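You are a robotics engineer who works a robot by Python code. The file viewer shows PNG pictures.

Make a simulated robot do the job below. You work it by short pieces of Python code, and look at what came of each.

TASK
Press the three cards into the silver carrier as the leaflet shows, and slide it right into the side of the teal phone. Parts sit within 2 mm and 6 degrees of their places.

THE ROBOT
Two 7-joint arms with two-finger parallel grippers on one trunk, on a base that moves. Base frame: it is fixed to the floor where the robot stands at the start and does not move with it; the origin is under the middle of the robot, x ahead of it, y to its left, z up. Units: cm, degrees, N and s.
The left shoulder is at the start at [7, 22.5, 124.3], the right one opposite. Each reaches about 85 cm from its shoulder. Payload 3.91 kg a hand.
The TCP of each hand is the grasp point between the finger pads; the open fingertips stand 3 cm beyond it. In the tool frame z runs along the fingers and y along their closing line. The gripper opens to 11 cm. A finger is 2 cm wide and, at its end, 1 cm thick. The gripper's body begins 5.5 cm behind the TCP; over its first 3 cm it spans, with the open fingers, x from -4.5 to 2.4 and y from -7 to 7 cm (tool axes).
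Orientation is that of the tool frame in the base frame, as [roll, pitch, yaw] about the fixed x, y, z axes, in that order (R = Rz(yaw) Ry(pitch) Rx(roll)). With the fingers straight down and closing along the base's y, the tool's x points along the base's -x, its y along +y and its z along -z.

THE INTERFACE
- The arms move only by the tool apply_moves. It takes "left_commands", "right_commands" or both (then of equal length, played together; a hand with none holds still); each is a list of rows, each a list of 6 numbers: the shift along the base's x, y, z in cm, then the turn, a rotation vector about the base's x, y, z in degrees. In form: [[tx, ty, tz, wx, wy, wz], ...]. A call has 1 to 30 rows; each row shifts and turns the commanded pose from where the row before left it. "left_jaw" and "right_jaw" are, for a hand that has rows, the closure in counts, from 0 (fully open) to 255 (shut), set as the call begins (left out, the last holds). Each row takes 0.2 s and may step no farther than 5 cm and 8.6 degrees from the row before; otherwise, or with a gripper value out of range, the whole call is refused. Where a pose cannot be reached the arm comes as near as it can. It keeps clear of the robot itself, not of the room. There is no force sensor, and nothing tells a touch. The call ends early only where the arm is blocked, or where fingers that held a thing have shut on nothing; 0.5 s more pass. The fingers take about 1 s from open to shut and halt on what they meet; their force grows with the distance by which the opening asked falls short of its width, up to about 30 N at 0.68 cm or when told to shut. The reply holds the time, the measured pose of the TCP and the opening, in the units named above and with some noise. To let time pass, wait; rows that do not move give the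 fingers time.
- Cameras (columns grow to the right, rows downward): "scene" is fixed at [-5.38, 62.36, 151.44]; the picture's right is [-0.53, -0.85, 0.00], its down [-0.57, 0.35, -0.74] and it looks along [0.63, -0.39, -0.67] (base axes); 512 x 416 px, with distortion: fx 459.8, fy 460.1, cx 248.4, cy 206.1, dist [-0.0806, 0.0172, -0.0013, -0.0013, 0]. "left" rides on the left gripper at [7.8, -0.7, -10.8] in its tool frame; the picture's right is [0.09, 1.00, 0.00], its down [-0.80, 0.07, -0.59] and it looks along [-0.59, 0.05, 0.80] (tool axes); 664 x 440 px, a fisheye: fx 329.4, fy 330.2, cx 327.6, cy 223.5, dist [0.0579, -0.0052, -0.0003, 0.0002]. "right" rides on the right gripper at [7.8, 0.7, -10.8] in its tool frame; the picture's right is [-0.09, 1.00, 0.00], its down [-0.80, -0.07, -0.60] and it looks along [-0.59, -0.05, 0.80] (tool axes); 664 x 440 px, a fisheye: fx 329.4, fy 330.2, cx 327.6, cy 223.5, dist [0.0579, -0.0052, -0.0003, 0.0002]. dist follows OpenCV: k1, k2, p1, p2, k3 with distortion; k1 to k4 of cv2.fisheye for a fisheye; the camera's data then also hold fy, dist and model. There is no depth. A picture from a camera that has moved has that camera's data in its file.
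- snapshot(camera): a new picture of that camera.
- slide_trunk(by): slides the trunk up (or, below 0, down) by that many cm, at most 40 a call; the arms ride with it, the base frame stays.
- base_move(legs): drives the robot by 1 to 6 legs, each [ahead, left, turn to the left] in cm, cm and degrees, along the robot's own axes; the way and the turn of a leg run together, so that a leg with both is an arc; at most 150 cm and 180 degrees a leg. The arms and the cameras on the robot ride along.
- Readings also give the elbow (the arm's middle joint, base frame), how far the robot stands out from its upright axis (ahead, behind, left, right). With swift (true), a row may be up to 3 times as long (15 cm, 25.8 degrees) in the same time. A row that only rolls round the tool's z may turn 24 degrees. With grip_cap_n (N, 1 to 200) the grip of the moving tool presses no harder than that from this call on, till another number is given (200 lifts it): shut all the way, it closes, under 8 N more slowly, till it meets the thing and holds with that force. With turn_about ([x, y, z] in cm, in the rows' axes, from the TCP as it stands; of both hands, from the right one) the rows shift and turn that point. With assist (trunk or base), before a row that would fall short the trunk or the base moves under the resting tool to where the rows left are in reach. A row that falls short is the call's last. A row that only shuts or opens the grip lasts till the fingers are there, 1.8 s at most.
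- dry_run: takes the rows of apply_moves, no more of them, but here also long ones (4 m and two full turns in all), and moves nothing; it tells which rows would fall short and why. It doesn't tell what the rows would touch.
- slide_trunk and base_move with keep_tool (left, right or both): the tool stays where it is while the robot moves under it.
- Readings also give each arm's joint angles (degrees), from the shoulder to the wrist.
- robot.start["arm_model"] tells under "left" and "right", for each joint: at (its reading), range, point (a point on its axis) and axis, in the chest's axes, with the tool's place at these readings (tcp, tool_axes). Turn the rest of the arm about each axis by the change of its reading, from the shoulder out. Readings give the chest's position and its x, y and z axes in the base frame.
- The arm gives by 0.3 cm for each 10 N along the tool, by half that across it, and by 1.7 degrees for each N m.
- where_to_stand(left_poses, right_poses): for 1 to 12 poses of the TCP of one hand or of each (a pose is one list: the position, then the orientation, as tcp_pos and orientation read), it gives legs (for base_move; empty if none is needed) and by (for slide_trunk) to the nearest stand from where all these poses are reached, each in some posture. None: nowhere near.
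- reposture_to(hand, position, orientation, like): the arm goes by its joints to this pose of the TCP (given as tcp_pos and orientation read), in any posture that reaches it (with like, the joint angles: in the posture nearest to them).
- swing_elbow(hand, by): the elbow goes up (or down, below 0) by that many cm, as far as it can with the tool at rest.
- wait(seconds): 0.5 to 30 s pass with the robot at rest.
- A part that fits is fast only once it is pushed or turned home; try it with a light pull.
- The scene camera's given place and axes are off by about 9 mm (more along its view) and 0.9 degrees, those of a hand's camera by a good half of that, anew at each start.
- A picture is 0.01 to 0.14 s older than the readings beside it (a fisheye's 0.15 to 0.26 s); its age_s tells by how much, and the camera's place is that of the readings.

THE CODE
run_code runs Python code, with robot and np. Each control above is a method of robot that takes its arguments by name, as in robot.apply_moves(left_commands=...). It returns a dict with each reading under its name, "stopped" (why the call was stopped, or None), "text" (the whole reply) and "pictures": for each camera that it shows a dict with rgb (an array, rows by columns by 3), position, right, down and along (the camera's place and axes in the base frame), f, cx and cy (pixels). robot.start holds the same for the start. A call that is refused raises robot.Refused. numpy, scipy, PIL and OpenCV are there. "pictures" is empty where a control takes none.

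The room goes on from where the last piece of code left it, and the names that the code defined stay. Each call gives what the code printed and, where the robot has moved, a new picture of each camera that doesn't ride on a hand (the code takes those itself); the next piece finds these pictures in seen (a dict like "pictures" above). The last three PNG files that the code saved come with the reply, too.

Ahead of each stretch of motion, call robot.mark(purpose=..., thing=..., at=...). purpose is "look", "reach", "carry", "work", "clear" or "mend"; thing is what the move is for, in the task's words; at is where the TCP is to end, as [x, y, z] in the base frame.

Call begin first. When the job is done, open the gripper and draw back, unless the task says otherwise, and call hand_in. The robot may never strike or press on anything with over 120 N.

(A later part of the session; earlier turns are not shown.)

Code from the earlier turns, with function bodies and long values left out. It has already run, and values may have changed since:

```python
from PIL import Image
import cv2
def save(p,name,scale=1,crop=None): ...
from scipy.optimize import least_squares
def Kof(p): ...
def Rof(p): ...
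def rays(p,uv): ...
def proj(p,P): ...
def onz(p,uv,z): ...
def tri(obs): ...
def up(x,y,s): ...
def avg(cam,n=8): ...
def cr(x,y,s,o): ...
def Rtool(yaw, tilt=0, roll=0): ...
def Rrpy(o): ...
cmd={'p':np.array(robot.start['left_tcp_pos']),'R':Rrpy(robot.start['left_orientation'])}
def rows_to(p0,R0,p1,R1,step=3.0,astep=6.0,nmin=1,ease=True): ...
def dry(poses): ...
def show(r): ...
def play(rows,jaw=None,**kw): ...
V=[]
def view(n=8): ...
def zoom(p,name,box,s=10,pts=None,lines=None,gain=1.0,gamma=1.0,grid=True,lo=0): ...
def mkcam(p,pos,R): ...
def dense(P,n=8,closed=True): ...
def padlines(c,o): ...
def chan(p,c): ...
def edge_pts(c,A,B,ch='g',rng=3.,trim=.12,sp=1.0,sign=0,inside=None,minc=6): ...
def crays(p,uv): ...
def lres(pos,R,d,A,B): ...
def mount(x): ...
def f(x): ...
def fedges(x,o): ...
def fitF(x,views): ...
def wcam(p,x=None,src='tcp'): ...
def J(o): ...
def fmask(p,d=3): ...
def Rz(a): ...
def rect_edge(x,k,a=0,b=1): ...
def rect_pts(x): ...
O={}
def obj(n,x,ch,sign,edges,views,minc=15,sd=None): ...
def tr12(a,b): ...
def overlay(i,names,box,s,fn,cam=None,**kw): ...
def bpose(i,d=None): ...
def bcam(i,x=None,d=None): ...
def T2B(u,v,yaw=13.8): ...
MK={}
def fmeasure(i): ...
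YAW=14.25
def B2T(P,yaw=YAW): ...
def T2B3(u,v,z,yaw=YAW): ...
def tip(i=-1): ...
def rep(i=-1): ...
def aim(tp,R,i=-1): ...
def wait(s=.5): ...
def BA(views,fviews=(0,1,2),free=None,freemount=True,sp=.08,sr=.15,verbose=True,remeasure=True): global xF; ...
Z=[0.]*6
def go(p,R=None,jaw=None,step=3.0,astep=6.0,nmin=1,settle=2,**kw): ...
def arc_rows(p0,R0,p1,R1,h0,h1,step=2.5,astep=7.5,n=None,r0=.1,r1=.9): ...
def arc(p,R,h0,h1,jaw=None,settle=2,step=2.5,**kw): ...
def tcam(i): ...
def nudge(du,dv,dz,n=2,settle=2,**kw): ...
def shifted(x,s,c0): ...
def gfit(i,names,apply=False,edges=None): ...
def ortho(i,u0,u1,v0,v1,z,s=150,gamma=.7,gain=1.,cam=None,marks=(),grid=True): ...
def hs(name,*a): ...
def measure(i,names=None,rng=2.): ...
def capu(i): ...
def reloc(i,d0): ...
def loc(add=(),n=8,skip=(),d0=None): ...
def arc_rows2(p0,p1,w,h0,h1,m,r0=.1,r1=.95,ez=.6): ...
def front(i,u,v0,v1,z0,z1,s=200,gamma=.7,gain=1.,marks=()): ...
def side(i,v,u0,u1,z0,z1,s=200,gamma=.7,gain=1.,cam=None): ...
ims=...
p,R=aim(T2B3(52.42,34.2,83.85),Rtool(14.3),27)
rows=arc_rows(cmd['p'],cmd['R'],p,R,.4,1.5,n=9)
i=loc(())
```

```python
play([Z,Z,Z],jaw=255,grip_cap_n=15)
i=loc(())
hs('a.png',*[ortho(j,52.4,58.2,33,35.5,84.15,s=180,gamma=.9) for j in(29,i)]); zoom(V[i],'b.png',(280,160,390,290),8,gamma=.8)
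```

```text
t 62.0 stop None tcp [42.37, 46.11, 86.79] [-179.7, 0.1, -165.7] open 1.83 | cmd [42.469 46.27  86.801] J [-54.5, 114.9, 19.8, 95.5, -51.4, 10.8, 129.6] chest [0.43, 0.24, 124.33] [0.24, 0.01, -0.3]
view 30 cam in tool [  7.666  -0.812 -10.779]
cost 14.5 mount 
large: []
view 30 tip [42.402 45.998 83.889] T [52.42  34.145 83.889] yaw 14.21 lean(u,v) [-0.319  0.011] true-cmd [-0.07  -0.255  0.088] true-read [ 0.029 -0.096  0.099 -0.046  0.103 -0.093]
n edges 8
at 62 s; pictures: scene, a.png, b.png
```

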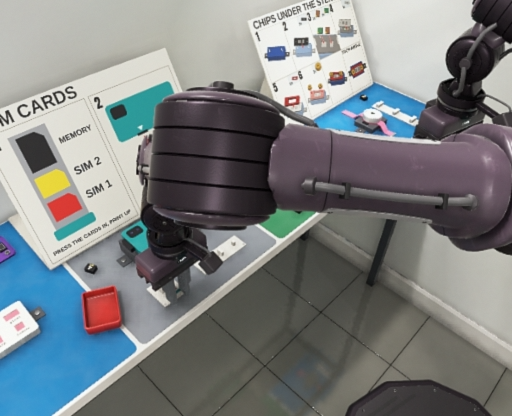

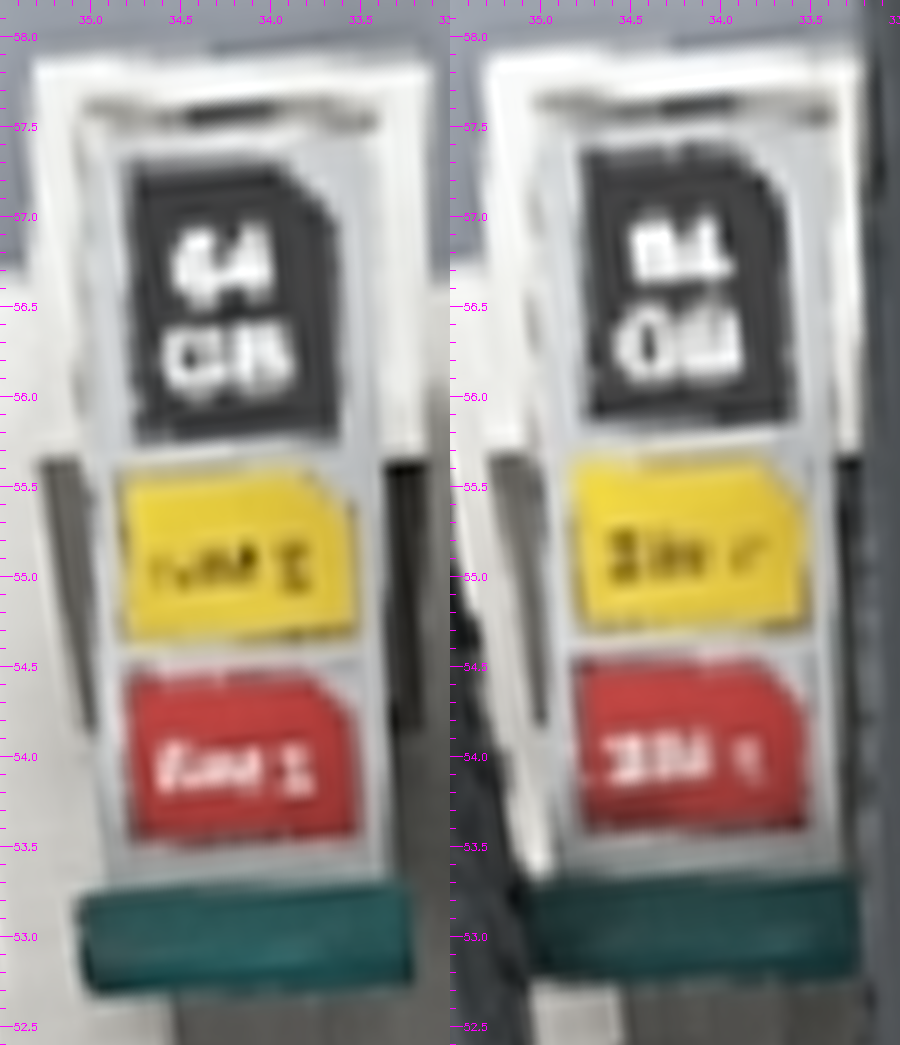

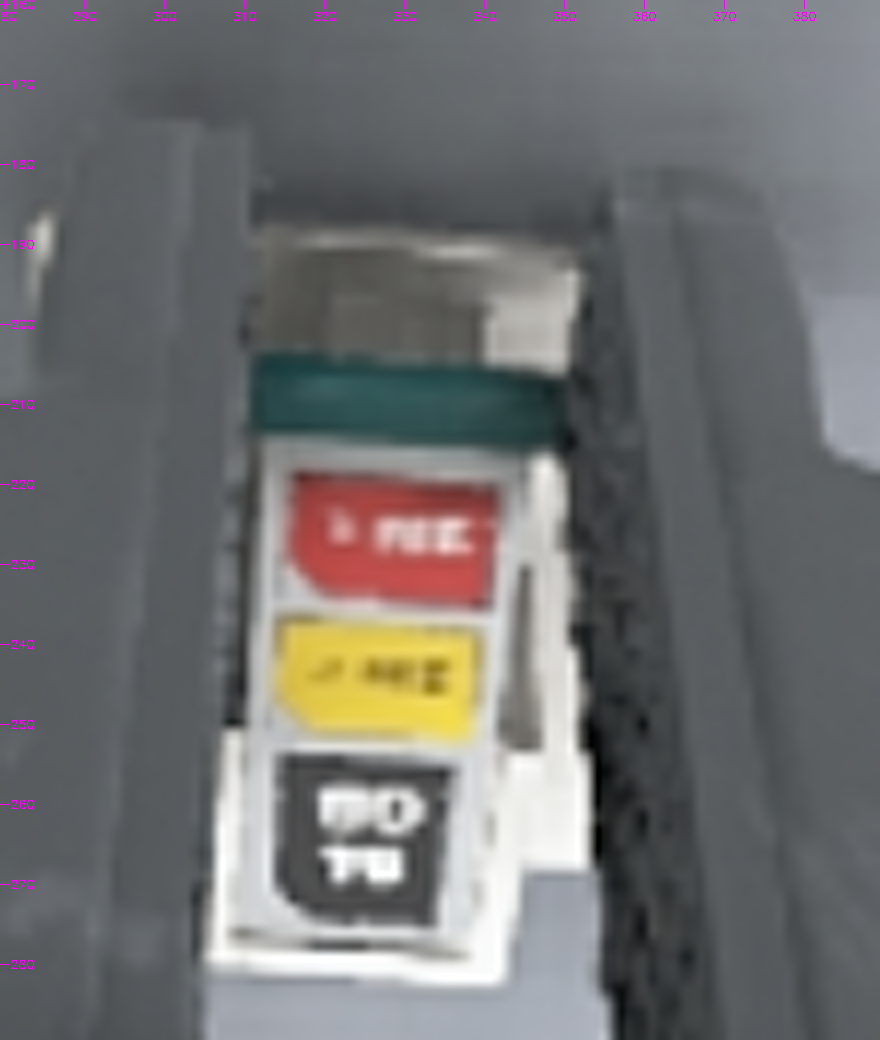

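```python
Rg=Rz(-.9)@bpose(30)[1]
p,R=aim(T2B3(57.65,28.425,84.98),Rg,30)
rows=arc_rows(cmd['p'],cmd['R'],p,R,3.2,.5,n=14)
print(B2T(np.cumsum(np.array(rows)[:,:3],0))[:6])
dr=robot.dry_run(left_commands=rows+[[*map(float,T2B3(5,0,0)),0,0,0]])['text']; print(dr)
if 'every row' in dr:
    robot.mark(purpose='carry',thing='silver carrier',at=[float(x) for x in p])
    play(rows+[Z]*3)
    i=loc(())
    overlay(i,['strip','plate','mat','phone','wall'],(0,0,664,440),2,'a.png',grid=False); zoom(V[i],'b.png',(280,190,390,320),8,gamma=.8)
```

```text
[[ 0.018 -0.02   0.314]
 [ 0.109 -0.12   0.723]
 [ 0.325 -0.355  1.145]
 [ 0.696 -0.762  1.512]
 [ 1.227 -1.342  1.776]
 [ 1.885 -2.062  1.915]]
every row is in reach
t 65.5 stop None tcp [48.7, 41.88, 87.91] [179.9, 0.1, -166.6] open 1.83 | cmd [48.946 42.013 87.892] J [-61.8, 129.5, 24.5, 88.6, -47.1, 18.1, 138.4] chest [0.48, 0.15, 124.26] [0.24, 0.01, -0.3]
view 31 cam in tool [  7.506  -0.758 -10.894]
cost 13.9 mount 
large: []
view 31 tip [48.804 41.844 85.005] T [57.603 28.543 85.005] yaw 13.44 lean(u,v) [ 0.057 -0.296] true-cmd [-0.156 -0.176  0.113] true-read [ 0.09  -0.043  0.095  0.008 -0.199  0.035]
n edges 11
at 66 s; pictures: scene, a.png, b.png
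```

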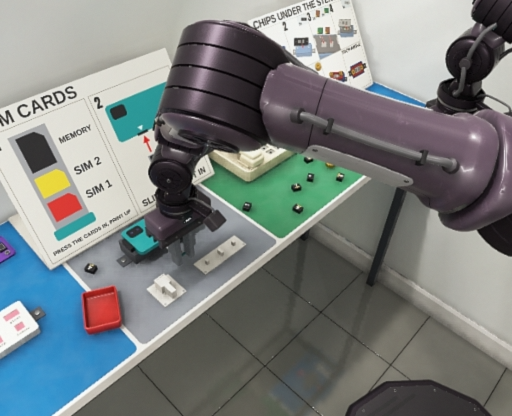

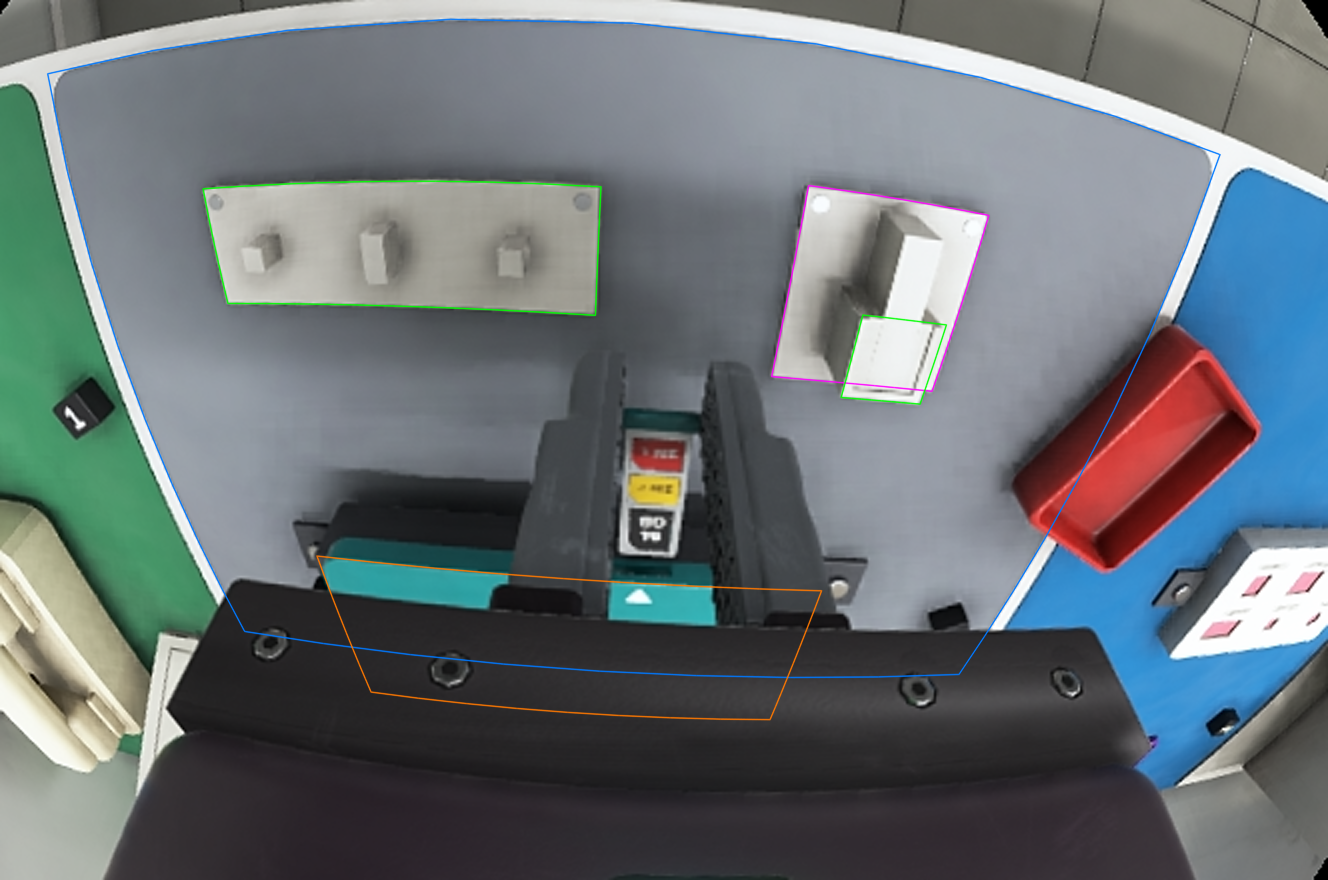

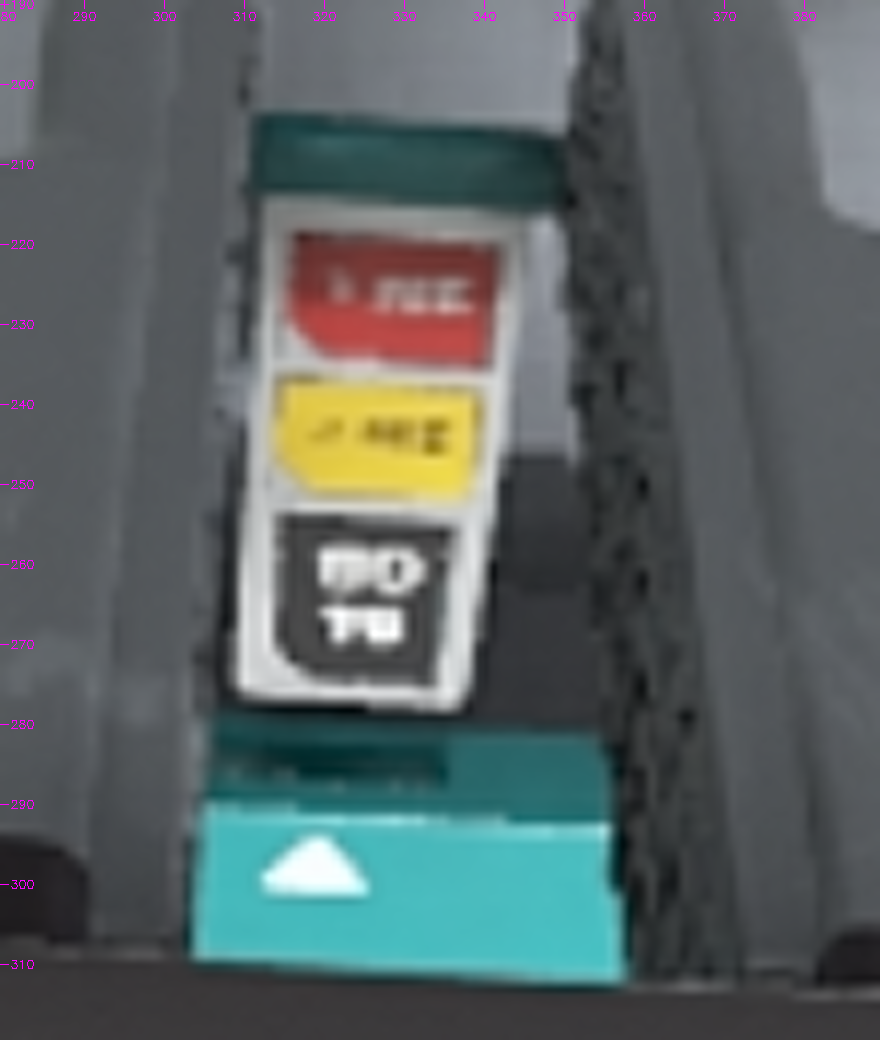

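```python
O['wall']['views']=[1,2,3,5,22,23,31]; O['wall']['skip']|={(22,'l'),(23,'l')}
O['wall']['views']+=[29,30]; O['wall']['skip']|={(29,'l'),(29,'r'),(30,'l'),(30,'r')}
views=[0,1,2,3,5,7,8,13,15,16,18,20,22,23,25,28,29,30,31]
BA(views,fviews=(0,1,2,5,22),free=['strip','plate','mat','phone','wall','k1','k2','k3','red','yel','blk'],freemount=False)
for j in(8,13,16,20,28,29,30,31): rep(j)
def slot_edges(x):
    u,v,z,W,H,zb,zt,a=x; P=lambda dv,zz:T2B3(u-np.radians(a)*dv,v+dv,zz)
    return {'sb':(P(-W/2,z-H/2),P(W/2,z-H/2),P(0,z),-1),'st':(P(-W/2,z+H/2),P(W/2,z+H/2),P(0,z),-1),'sl':(P(W/2,z-H/2),P(W/2,z+H/2),P(0,z),-1),'sr':(P(-W/2,z-H/2),P(-W/2,z+H/2),P(0,z),-1),
      'pb':(P(-6,zb),P(4,zb),P(0,z),1),'pt':(P(-6,zt),P(4,zt),P(0,z),-1)}
def tri_edges(x):
    u,v,z,L_,W=x; a,b,c_=T2B3(u,v,z),T2B3(u+L_,v+W/2,z),T2B3(u+L_,v-W/2,z); m=(a+b+c_)/3
    return {'t1':(a,b,m,1),'t2':(b,c_,m,1),'t3':(c_,a,m,1)}
def fit_model(fn,x,vs,ch,minc=6,pri=None):
    x=np.array(x,float); xi=x.copy()
    for rng in(2.5,1.5,1.5):
        ob=[]
        for j in vs:
            c=bcam(j)
            if j not in MK: MK[j]=fmask(V[j])
            for k,(A,B,I,sg) in fn(x).items():
                e=edge_pts(c,A,B,ch,rng,.15,1,sg,I,minc)
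                if len(e): e=e[(e[:,0]>3)&(e[:,0]<660)&(e[:,1]>3)&(e[:,1]<436)]; e=e[~MK[j][np.round(e[:,1]).astype(int),np.round(e[:,0]).astype(int)]]
                if len(e)>=2: ob.append((j,k,c['position'],Rof(c),crays(c,e)))
        def f(x,sp=False):
            E=fn(x); rr=[lres(P,R,d,*E[k][:2]) for j,k,P,R,d in ob]
            return rr if sp else np.concatenate([r*min(1,np.sqrt(8/len(r))) for r in rr]+[(x-xi)/5])
        s=least_squares(f,x,loss='soft_l1',f_scale=.3); x=s.x
    print(x,'sd',.3*np.sqrt(np.diag(np.linalg.inv(s.jac.T@s.jac)))); print([(j,k,round(float(np.median(r)),2)) for (j,k,*_),r in zip(ob,f(x,True)) if abs(np.median(r))>.25 or j==vs[-1]])
    return x
xs=fit_model(slot_edges,[63.54,28.41,85.15,1.78,.36,84.7,85.6,0],[1,2,7,8,13,15,16,18,20,31],'G')
xt=fit_model(tri_edges,[63.85,28.41,85.62,.65,.8],[0,1,15,16,18,20,31],'R',20)
print(cv2.phaseCorrelate(chan(V[30],'g')[254:274,316:334].astype(np.float64),chan(V[31],'g')[254:274,316:334].astype(np.float64)))
```

```text
cost 468.9 mount 
view 0 [ 0.006 -0.01   0.021 -0.029 -0.034 -0.037]
view 1 [ 0.059  0.086 -0.018 -0.014 -0.099  0.09 ]
view 2 [-0.075  0.039  0.035 -0.09  -0.097  0.07 ]
view 3 [-0.158  0.013  0.372 -0.038  0.023 -0.124]
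view 5 [-0.104 -0.014  0.062 -0.027 -0.002 -0.122]
view 7 [ 0.084  0.007 -0.004 -0.234 -0.029 -0.003]
view 8 [-0.094 -0.035 -0.02  -0.099 -0.072 -0.062]
view 13 [-0.05  -0.031 -0.002 -0.117  0.088 -0.005]
view 15 [-0.044  0.042 -0.002  0.021  0.101 -0.065]
view 16 [ 0.049 -0.004 -0.055 -0.051  0.078  0.099]
view 18 [ 0.018  0.137 -0.034 -0.022  0.048  0.123]
view 20 [ 0.076 -0.104 -0.014 -0.004  0.024  0.119]
view 22 [ 0.261  0.075 -0.046 -0.017  0.119 -0.022]
view 23 [ 0.156 -0.001 -0.075  0.181  0.221 -0.004]
view 25 [ 0.135  0.077  0.048 -0.067  0.003 -0.019]
view 28 [-0.207  0.04   0.007 -0.087 -0.072 -0.055]
view 29 [ 0.007 -0.065  0.13  -0.17   0.053 -0.129]
view 30 [ 0.028 -0.077  0.086 -0.175  0.193 -0.083]
view 31 [ 0.09  -0.029  0.094 -0.052 -0.162  0.025]
strip [48.48  34.197 82.084 14.246  3.486 10.993] T [55.406 21.212] sd [0.036 0.061]
plate [45.75  46.927 82.077 14.186  5.496  4.985] T [55.894 34.222] sd [0.036 0.076]
mat [53.22  41.588 81.799 14.25  24.135 33.737] T [61.82  27.208] sd [0.036 0.05 ]
phone [58.714 41.969 85.645 14.241  7.42  14.906] T [67.238 26.225] sd [0.034 0.097]
wall [46.555 47.119 84.139 14.238  2.322  2.218] T [56.721 34.21 ] sd [0.035 0.293]
k1 [44.003 46.483 84.163 14.25   0.903  1.271] T [54.091 34.222] sd [0.035 0.513]
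k2 [45.09  46.769 84.154 15.59   0.91   1.289] T [55.215 34.231] sd [0.035 0.558]
k3 [46.47  47.106 84.161 14.904  1.518  1.158] T [56.635 34.217] sd [0.036 0.718]
red [ 49.318  30.676  83.269 194.607   0.924   1.254] T [55.352 17.592] sd [0.035 0.452]
yel [46.986 39.036 82.188 15.571  0.894  1.256] T [55.149 26.269] sd [0.036 0.392]
blk [48.449 34.187 83.255 13.637  1.546  1.113] T [55.373 21.21 ] sd [0.042 0.499]
large: [(1, 'k2', 'l', 0.71), (3, 'red', 'r', -0.58), (7, 'red', 'r', 0.62), (8, 'red', 'r', 0.6), (29, 'plate', 'n', -0.43), (30, 'plate', 'n', -0.57)]
view 8 tip [46.43 47.03 84.35] T [56.578 34.154 84.35 ] yaw 14.44 lean(u,v) [-0.113 -0.045] true-cmd [-0.147 -0.187  0.189] true-read [-0.094 -0.035 -0.02  -0.099 -0.072 -0.062]
view 13 tip [46.526 47.216 84.348] T [56.716 34.311 84.348] yaw 15.20 lean(u,v) [-0.089 -0.086] true-cmd [-0.109 -0.167  0.047] true-read [-0.05  -0.031 -0.002 -0.117  0.088 -0.005]
view 16 tip [47.005 39.063 82.295] T [55.174 26.291 82.295] yaw -74.90 lean(u,v) [-0.03   0.088] true-cmd [-0.11  -0.002  0.23 ] true-read [ 0.049 -0.004 -0.055 -0.051  0.078  0.099]
view 20 tip [45.027 46.677 84.346] T [55.131 34.157 84.346] yaw -75.88 lean(u,v) [ 0.202 -0.076] true-cmd [-0.138 -0.139 -0.039] true-read [ 0.076 -0.104 -0.014 -0.004  0.024  0.119]
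view 28 tip [44.297 46.547 84.347] T [54.392 34.211 84.347] yaw 14.35 lean(u,v) [ 0.298 -0.148] true-cmd [-0.157 -0.24   0.462] true-read [-0.207  0.04   0.007 -0.087 -0.072 -0.055]
view 29 tip [42.352 46.047 83.88 ] T [52.384 34.205 83.88 ] yaw 14.27 lean(u,v) [-0.352 -0.007] true-cmd [-0.122 -0.205  0.08 ] true-read [ 0.007 -0.065  0.13  -0.17   0.053 -0.129]
view 30 tip [42.397 46.01  83.876] T [52.418 34.158 83.876] yaw 14.22 lean(u,v) [-0.422  0.131] true-cmd [-0.071 -0.236  0.076] true-read [ 0.028 -0.077  0.086 -0.175  0.193 -0.083]
view 31 tip [48.802 41.854 85.004] T [57.603 28.554 85.004] yaw 13.43 lean(u,v) [ 0.009 -0.246] true-cmd [-0.157 -0.162  0.113] true-read [ 0.09  -0.029  0.094 -0.052 -0.162  0.025]
[63.562 28.401 85.108  1.804  0.343 84.701 85.603  0.022] sd [0.007 0.005 0.008 0.009 0.005 0.008 0.008 0.067]
[(1, 'sb', 0.25), (2, 'pt', -0.34), (7, 'st', -0.29), (7, 'sl', 0.64), (13, 'sl', 0.35), (13, 'sr', 0.38), (15, 'sl', -0.35), (18, 'sr', 0.46), (31, 'sb', 0.15), (31, 'st', 0.2), (31, 'sl', -0.05), (31, 'pb', 0.1), (31, 'pt', 0.01)]
[63.73  28.415 85.626  0.658  0.892] sd [0.016 0.007 0.011 0.012 0.018]
[(0, 't1', -0.25), (0, 't3', -0.37), (16, 't3', 0.3), (18, 't3', -0.44), (31, 't1', 0.25), (31, 't2', -0.53), (31, 't3', -0.43)]
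((-0.008334317471982544, -0.006287572333409486), 0.999449335112868)
at 66 s; pictures: none, as the robot has not moved
```

```python
T30,R30=bpose(30); zt_=3-(84.15-83.878)
c=tcam(31); E={}
for nm,A,B in(('r',[-1.5,-.78,zt_],[-4.8,-.75,zt_]),('l',[-3.0,.8,zt_],[-4.8,.83,zt_]),('f',[-5.13,-.5,zt_],[-5.13,.5,zt_])):
    e=edge_pts(c,A,B,'g',2.5,0,1,1,[-3,0,zt_],30); E[nm]=onz(c,e,zt_)
    if nm!='f': k=np.polyfit(E[nm][:,0],E[nm][:,1],1); print(nm,len(e),'y at nose',np.polyval(k,-5.1),'ang',-np.degrees(k[0]))
print('nose x',E['f'][:,0].mean())
yn=np.mean([np.polyval(np.polyfit(E[n][:,0],E[n][:,1],1),-5.0) for n in'rl']); NOSE=np.array([E['f'][:,0].mean(),yn,zt_+.075]); CAP=np.array([-.9,-.02,zt_+.075])
def nose(i=-1):
    i%=len(V); T,R=bpose(i); a,b=B2T(T+R@NOSE),B2T(T+R@CAP); print('nose',a,'cap inner',b); return a,b
print(NOSE); a,b=nose()
Image.fromarray(np.hstack([ortho(31,57.8,64.6,27,30,85.29,s=130,gamma=.8)])).save('a.png'); Image.fromarray(front(31,63.56,27.2,30.0,84.4,85.9,s=300)).save('b.png')
```

```text
r 47 y at nose -0.76141191456207 ang 0.4202526522288293
l 24 y at nose 0.8518872980243666 ang 0.581881426001235
nose x -5.129781596983958
[-5.13   0.044  2.803]
nose [62.732 28.524 85.223] cap inner [58.502 28.521 85.205]
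at 66 s; pictures: a.png, b.png
```

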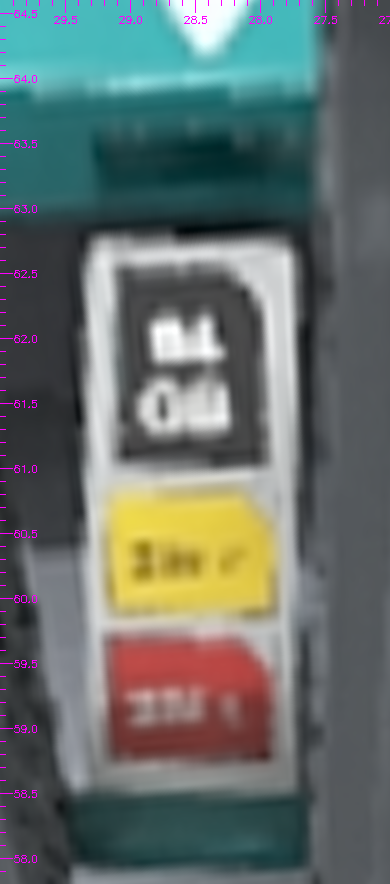

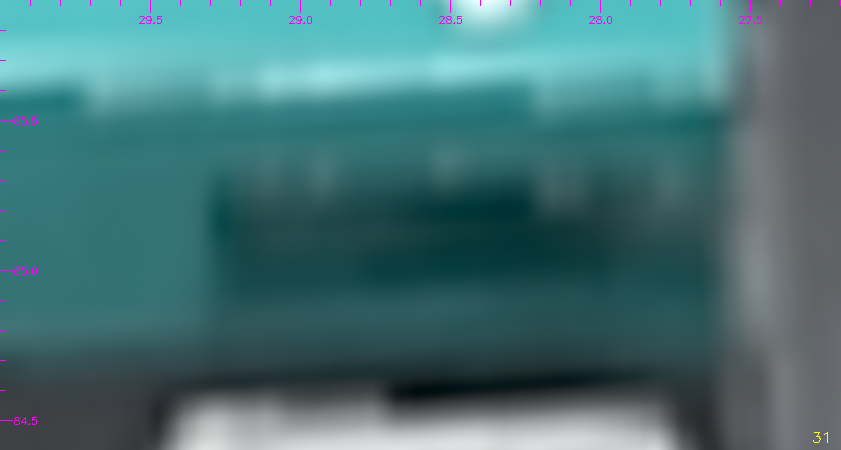

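```python
nudge(.62,-.115,-.085,n=3)
i=loc(()); nose()
zoom(V[i],'b.png',(290,240,370,315),12,gamma=.8)
```

```text
t 66.6 stop None tcp [49.43, 41.92, 87.91] [-180.0, 0.1, -166.6] open 1.83 | cmd [49.576 42.054 87.807] J [-62.7, 130.4, 24.9, 87.1, -46.8, 18.9, 138.4] chest [0.48, 0.15, 124.26] [0.24, 0.01, -0.3]
view 32 cam in tool [  7.689  -0.682 -10.723]
cost 13.7 mount 
large: []
view 32 tip [49.396 41.912 84.919] T [58.193 28.463 84.919] yaw 13.42 lean(u,v) [-0.09  -0.191] true-cmd [-0.191 -0.14   0.113] true-read [-0.045 -0.006  0.009 -0.063 -0.11   0.016]
n edges 11
nose [63.322 28.433 85.133] cap inner [59.092 28.431 85.119]
at 67 s; pictures: scene, b.png
```

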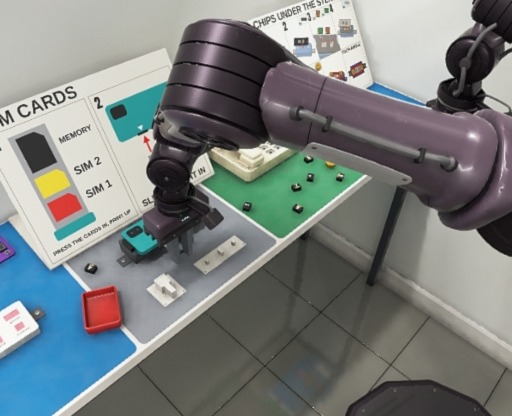

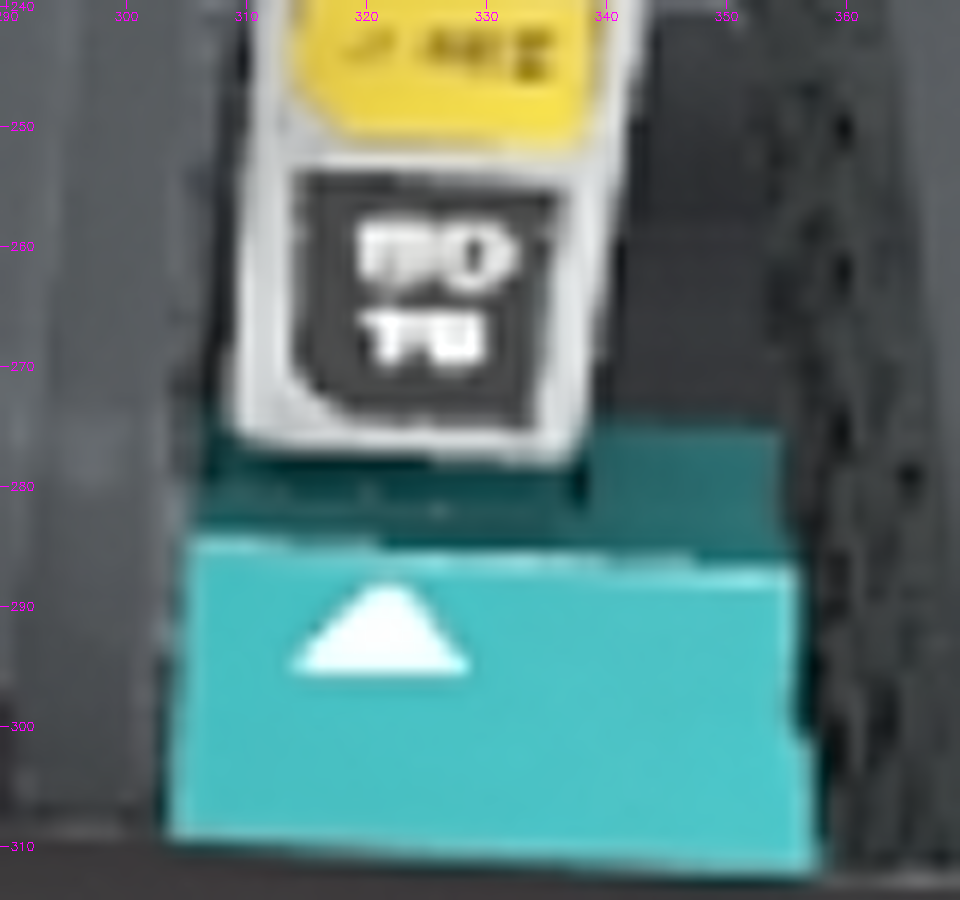

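```python
robot.mark(purpose='work',thing='silver carrier',at=[float(x) for x in cmd['p']+T2B3(3.9,0,0)])
nudge(.8,-.02,0,n=5)
i=loc(()); nose()
print(cv2.phaseCorrelate(chan(V[32],'g')[236:266,316:338].astype(np.float64),chan(V[i],'g')[236:266,316:338].astype(np.float64)))
zoom(V[i],'b.png',(290,195,370,315),9,gamma=.8)
```

```text
t 68.1 stop None tcp [50.22, 42.09, 87.87] [179.9, 0.0, -166.4] open 1.83 | cmd [50.356 42.231 87.807] J [-63.9, 131.6, 25.4, 85.0, -46.6, 20.1, 138.4] chest [0.46, 0.18, 124.26] [0.24, 0.01, -0.3]
view 33 cam in tool [  7.804  -0.727 -10.701]
cost 17.5 mount 
large: [(33, 'strip', 'l', 0.43)]
view 33 tip [50.179 42.038 84.865] T [58.983 28.393 84.865] yaw 13.55 lean(u,v) [ 0.01  -0.252] true-cmd [-0.189 -0.197  0.059] true-read [-0.054 -0.056 -0.005 -0.026 -0.265 -0.053]
n edges 12
nose [64.112 28.374 85.085] cap inner [59.882 28.361 85.066]
((0.27846846411233095, 0.23711799680035206), 1.0000173990373002)
at 68 s; pictures: scene, b.png
```

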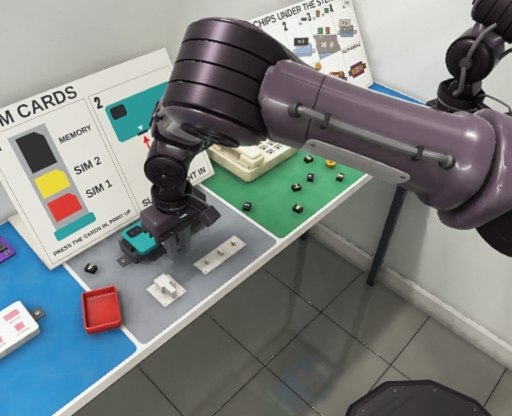

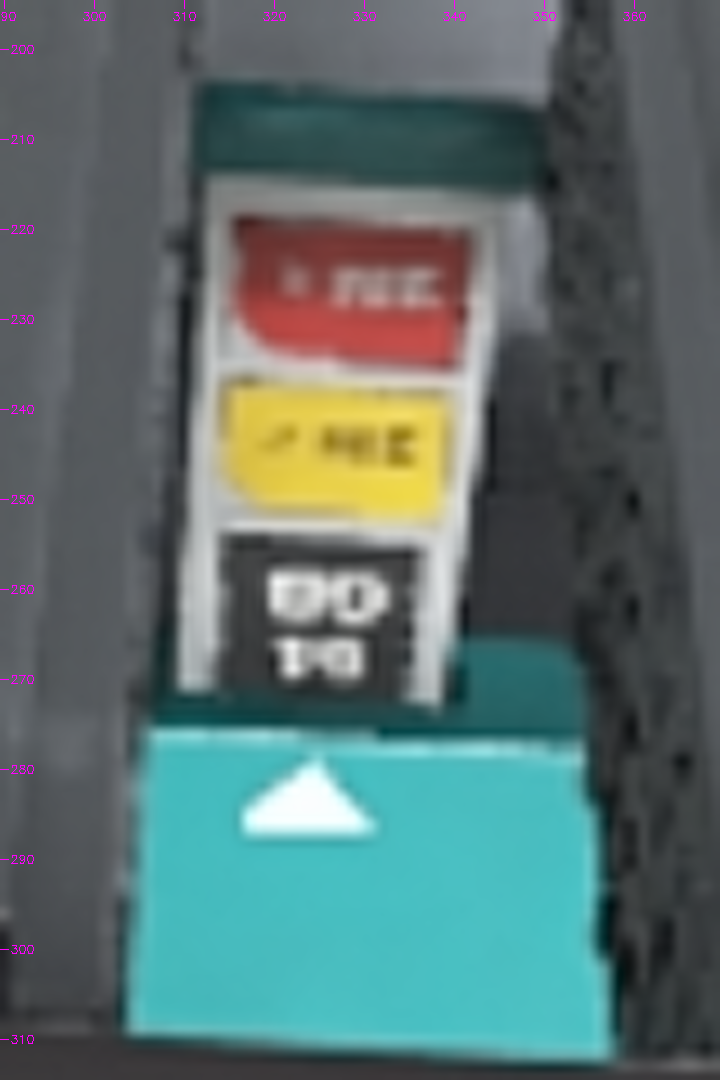

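```python
def trow(du,dv,dz): return [*map(float,T2B3(du,dv,dz)),0,0,0]
play([trow(.15,.02,.03),trow(.3,.02,.03)]+[trow(.35,0,0)]*3+[trow(.2,0,0),Z,Z])
i=loc(()); nose()
print(cv2.phaseCorrelate(chan(V[32],'g')[208:248,316:340].astype(np.float64),chan(V[i],'g')[208:248,316:340].astype(np.float64)))
zoom(V[i],'b.png',(290,195,370,315),9,gamma=.8)
```

```text
t 69.8 stop None tcp [51.79, 42.56, 87.83] [-180.0, 0.2, -166.6] open 1.83 | cmd [51.994 42.689 87.867] J [-65.9, 133.8, 26.0, 80.6, -46.0, 22.7, 137.6] chest [0.49, 0.14, 124.26] [0.24, 0.01, -0.3]
view 34 cam in tool [  7.698  -0.758 -10.837]
cost 16.8 mount 
large: [(34, 'strip', 'l', 0.61)]
view 34 tip [51.817 42.488 84.895] T [60.681 28.425 84.895] yaw 13.39 lean(u,v) [-0.087 -0.296] true-cmd [-0.193 -0.2    0.028] true-read [ 0.011 -0.072  0.065 -0.057 -0.114 -0.014]
n edges 12
nose [65.81  28.393 85.118] cap inner [61.579 28.392 85.096]
((0.11478709187263192, -0.15798119283875423), 0.9948100212372067)
at 70 s; pictures: scene, b.png
```

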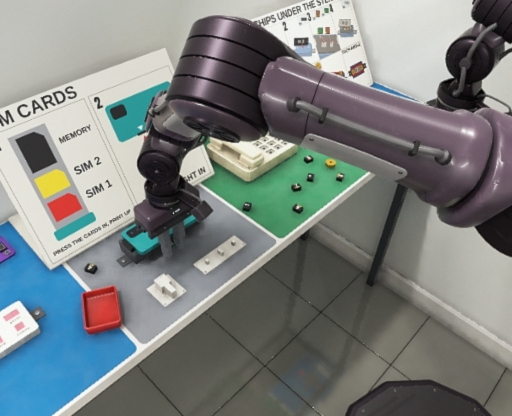

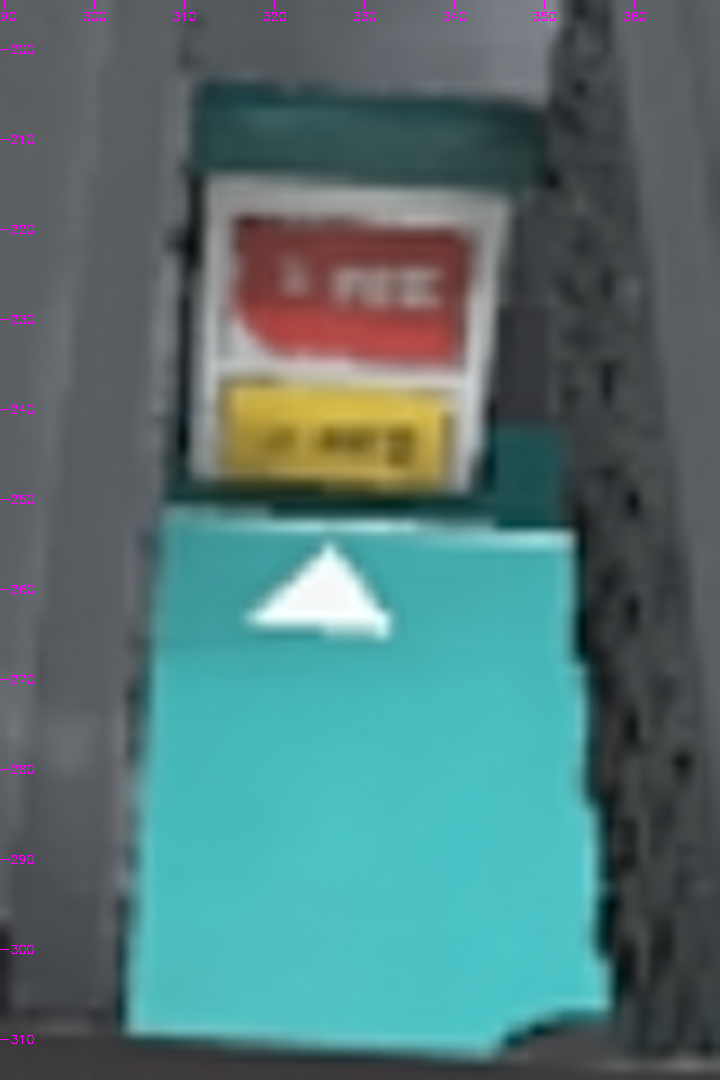

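```python
rows=[trow(.15,.005,.01),trow(.3,.005,0)]+[trow(.32,0,0)]*3+[trow(.14,0,0),Z,Z]
dr=robot.dry_run(left_commands=rows+[trow(.4,0,0)])['text']; print(dr)
if 'every row' in dr:
    play(rows)
    i=loc(()); nose()
    zoom(V[i],'b.png',(280,165,390,275),9,gamma=.7)
```

```text
every row is in reach
t 71.5 stop None tcp [53.47, 42.91, 87.99] [180.0, -0.1, -166.6] open 1.83 | cmd [53.494 43.08  87.877] J [-65.8, 139.0, 20.5, 77.0, -40.2, 27.9, 141.0] chest [0.52, 0.17, 124.23] [0.24, 0.01, -0.3]
view 35 cam in tool [  7.715  -0.675 -10.737]
cost 12.2 mount 
large: []
view 35 tip [53.377 42.858 84.956] T [62.284 28.4   84.956] yaw 13.48 lean(u,v) [-0.024 -0.216] true-cmd [-0.128 -0.224  0.079] true-read [-0.104 -0.054 -0.034  0.053 -0.312  0.079]
n edges 11
nose [67.413 28.376 85.172] cap inner [63.183 28.368 85.156]
at 72 s; pictures: scene, b.png
```

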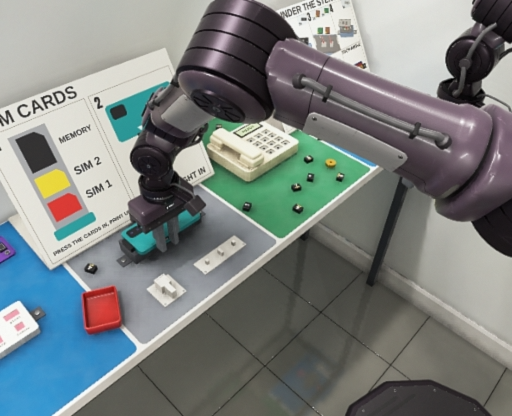

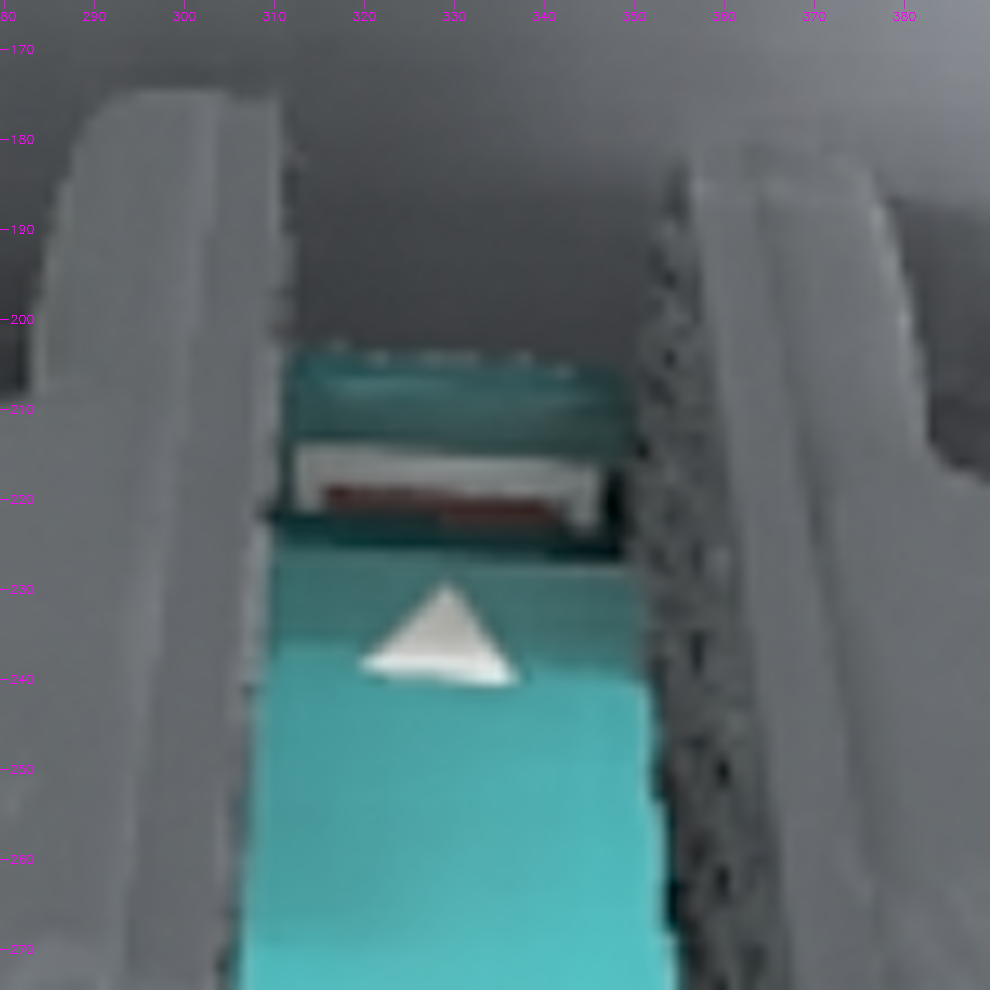

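```python
robot.mark(purpose='work',thing='silver carrier',at=[float(x) for x in cmd['p']+T2B3(-.25,0,0)])
play([Z,trow(-.3,0,0),trow(-.45,0,-.03),trow(-.3,0,-.03)],jaw=J(2.5))
play([Z,trow(.2,0,0),trow(.25,0,0),trow(.2,0,0),trow(.15,0,0),trow(.12,0,0),trow(.08,0,0),Z,Z],jaw=255)
i=loc(())
zoom(V[i],'b.png',(280,165,390,275),9,gamma=.7)
```

```text
t 73.1 stop None tcp [52.43, 42.68, 87.8] [180.0, -0.1, -166.6] open 2.51 | cmd [52.476 42.821 87.817] J [-64.6, 137.7, 20.2, 79.7, -40.5, 26.3, 141.2] chest [0.49, 0.15, 124.23] [0.24, 0.01, -0.3]
t 76.0 stop None tcp [53.2, 42.79, 87.75] [-179.9, -0.4, -166.6] open 0.02 | cmd [53.445 43.068 87.817] J [-66.1, 139.0, 20.6, 76.9, -40.5, 28.2, 140.8] chest [0.44, 0.12, 124.24] [0.23, 0.01, -0.3]
view 36 cam in tool [  7.678  -0.644 -10.836]
cost 12.3 mount 
large: []
view 36 tip [53.11  42.815 84.857] T [62.015 28.425 84.857] yaw 13.42 lean(u,v) [-0.045  0.164] true-cmd [-0.327 -0.248  0.041] true-read [-0.082  0.03   0.107  0.106 -0.218  0.023]
n edges 12
at 76 s; pictures: scene, b.png
```

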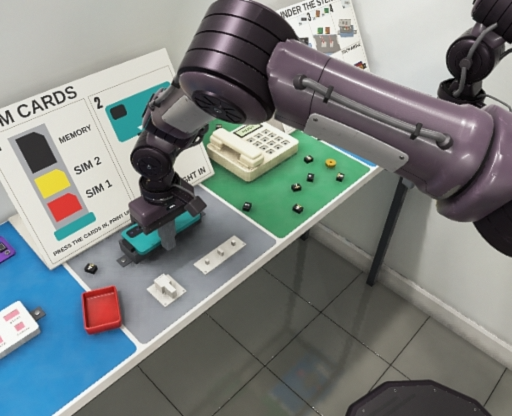

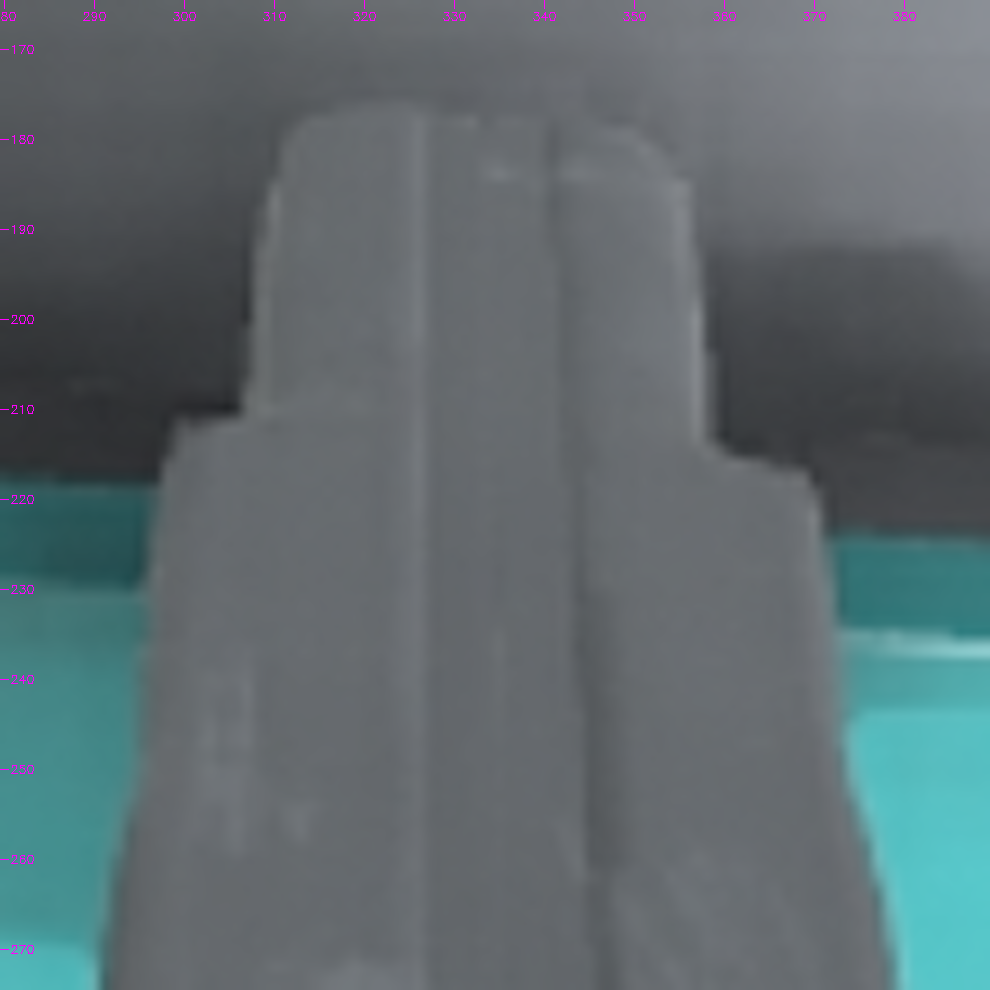

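```python
play([trow(.08,0,0),trow(.07,0,0),Z,Z])
i=loc(())
u_push=B2T(tip())[0]
if abs(u_push-62.015)<.05:
    play([trow(-.3,0,0),trow(-.3,0,0)])
    play([Z,Z,Z],jaw=J(2.7))
    i=loc(())
    zoom(V[i],'b.png',(280,165,390,275),9,gamma=.7)
    hs('a.png',*[ortho(j,62,65,26.8,30,85.29,s=180,gamma=.6) for j in(35,i)])
```

```text
t 76.9 stop None tcp [53.21, 42.79, 87.73] [180.0, -0.5, -166.6] open 0.02 | cmd [53.59  43.104 87.817] J [-65.9, 139.9, 19.2, 76.8, -39.0, 28.9, 141.9] chest [0.41, 0.21, 124.28] [0.24, 0.01, -0.3]
view 37 cam in tool [  7.689  -0.637 -10.833]
cost 12.5 mount 
large: []
view 37 tip [53.11  42.82  84.839] T [62.016 28.429 84.839] yaw 13.42 lean(u,v) [0.003 0.217] true-cmd [-0.469 -0.282  0.022] true-read [-0.089  0.032  0.109  0.066 -0.275  0.016]
n edges 12
t 77.8 stop None tcp [52.96, 42.77, 87.82] [179.9, -0.1, -166.6] open 0.02 | cmd [53.009 42.957 87.817] J [-64.9, 139.1, 19.0, 78.5, -39.0, 27.5, 142.1] chest [0.63, 0.23, 124.27] [0.25, 0.01, -0.3]
t 78.9 stop None tcp [52.9, 42.85, 87.92] [180.0, -0.1, -166.6] open 2.71 | cmd [53.009 42.957 87.817] J [-64.9, 139.1, 19.0, 78.4, -39.0, 27.6, 142.0] chest [0.63, 0.22, 124.27] [0.24, 0.01, -0.3]
view 38 cam in tool [  7.673  -0.757 -10.747]
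cost 14.0 mount 
large: []
view 38 tip [52.888 42.813 84.829] T [61.799 28.477 84.829] yaw 13.40 lean(u,v) [-0.081 -0.095] true-cmd [-0.127 -0.141  0.013] true-read [-0.018 -0.034 -0.091 -0.032 -0.209 -0.003]
n edges 11
at 79 s; pictures: scene, b.png, a.png
```

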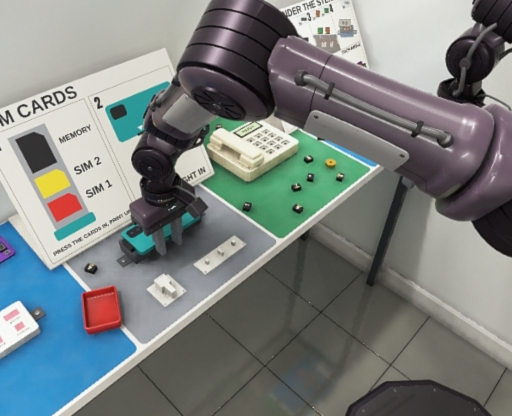

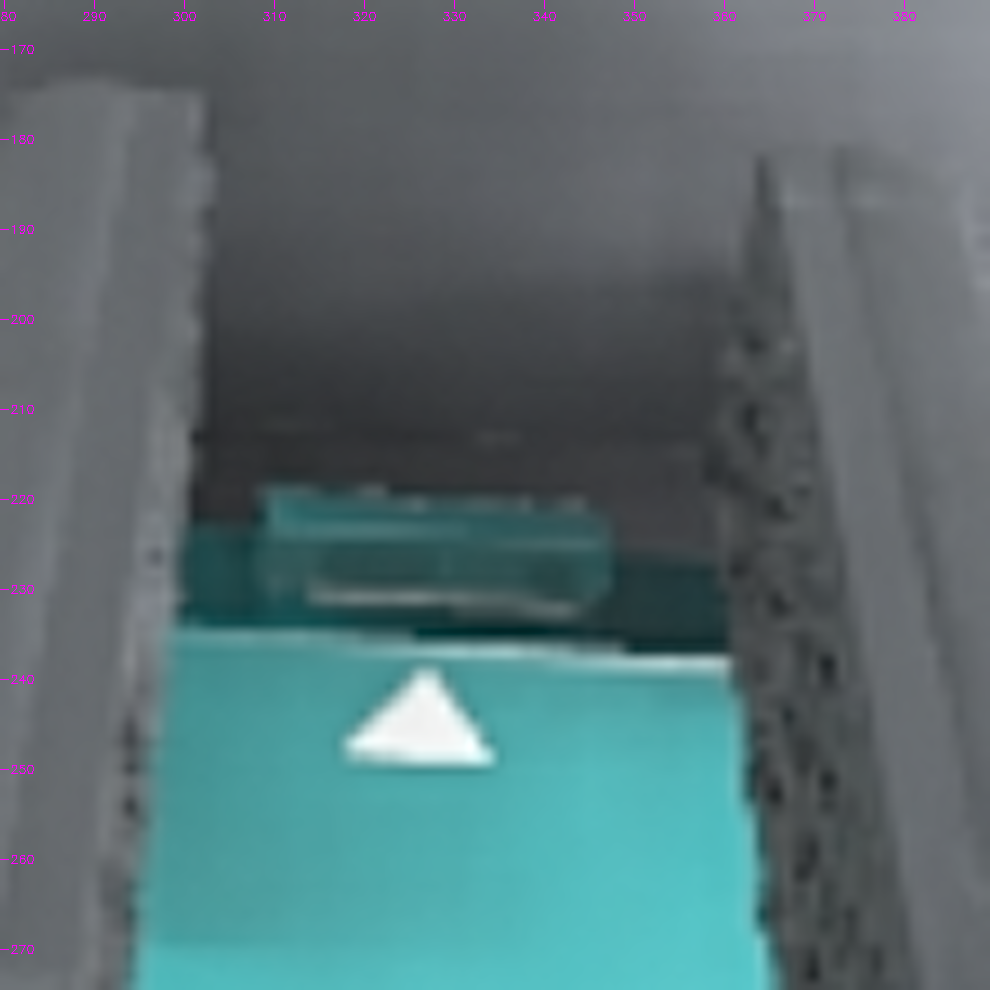

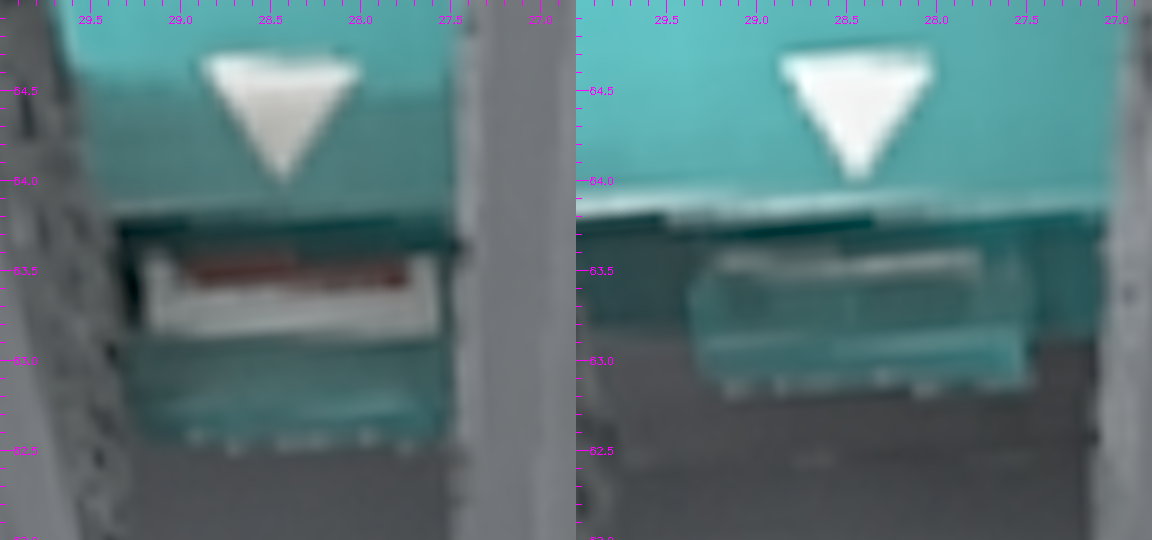

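```python
robot.mark(purpose='work',thing='silver carrier',at=[float(x) for x in cmd['p']+T2B3(-.3,-.06,0)])
play([trow(.25,-.03,0),trow(.25,-.03,0),Z])
r=play([Z,Z],jaw=255,grip_cap_n=1)
i=loc(())
zoom(V[i],'b.png',(280,165,390,275),9,gamma=.7)
```

```text
t 79.8 stop None tcp [53.56, 42.86, 87.7] [180.0, -0.1, -166.6] open 2.71 | cmd [53.508 43.022 87.817] J [-65.7, 139.8, 19.3, 76.9, -38.9, 28.5, 141.9] chest [0.63, 0.22, 124.27] [0.24, 0.01, -0.3]
t 81.5 stop None tcp [53.54, 42.86, 87.71] [179.6, 0.0, -166.7] open 1.87 | cmd [53.508 43.022 87.817] J [-65.7, 139.9, 19.3, 77.0, -39.0, 28.3, 142.0] chest [0.6, 0.21, 124.27] [0.24, 0.01, -0.3]
view 39 cam in tool [  7.818  -0.613 -10.955]
cost 12.8 mount 
large: []
view 39 tip [53.39  42.859 84.859] T [62.297 28.398 84.859] yaw 13.44 lean(u,v) [ 0.205 -0.246] true-cmd [-0.128 -0.176  0.042] true-read [-0.16  -0.015  0.149 -0.13  -0.281  0.141]
n edges 11
at 82 s; pictures: scene, b.png
```

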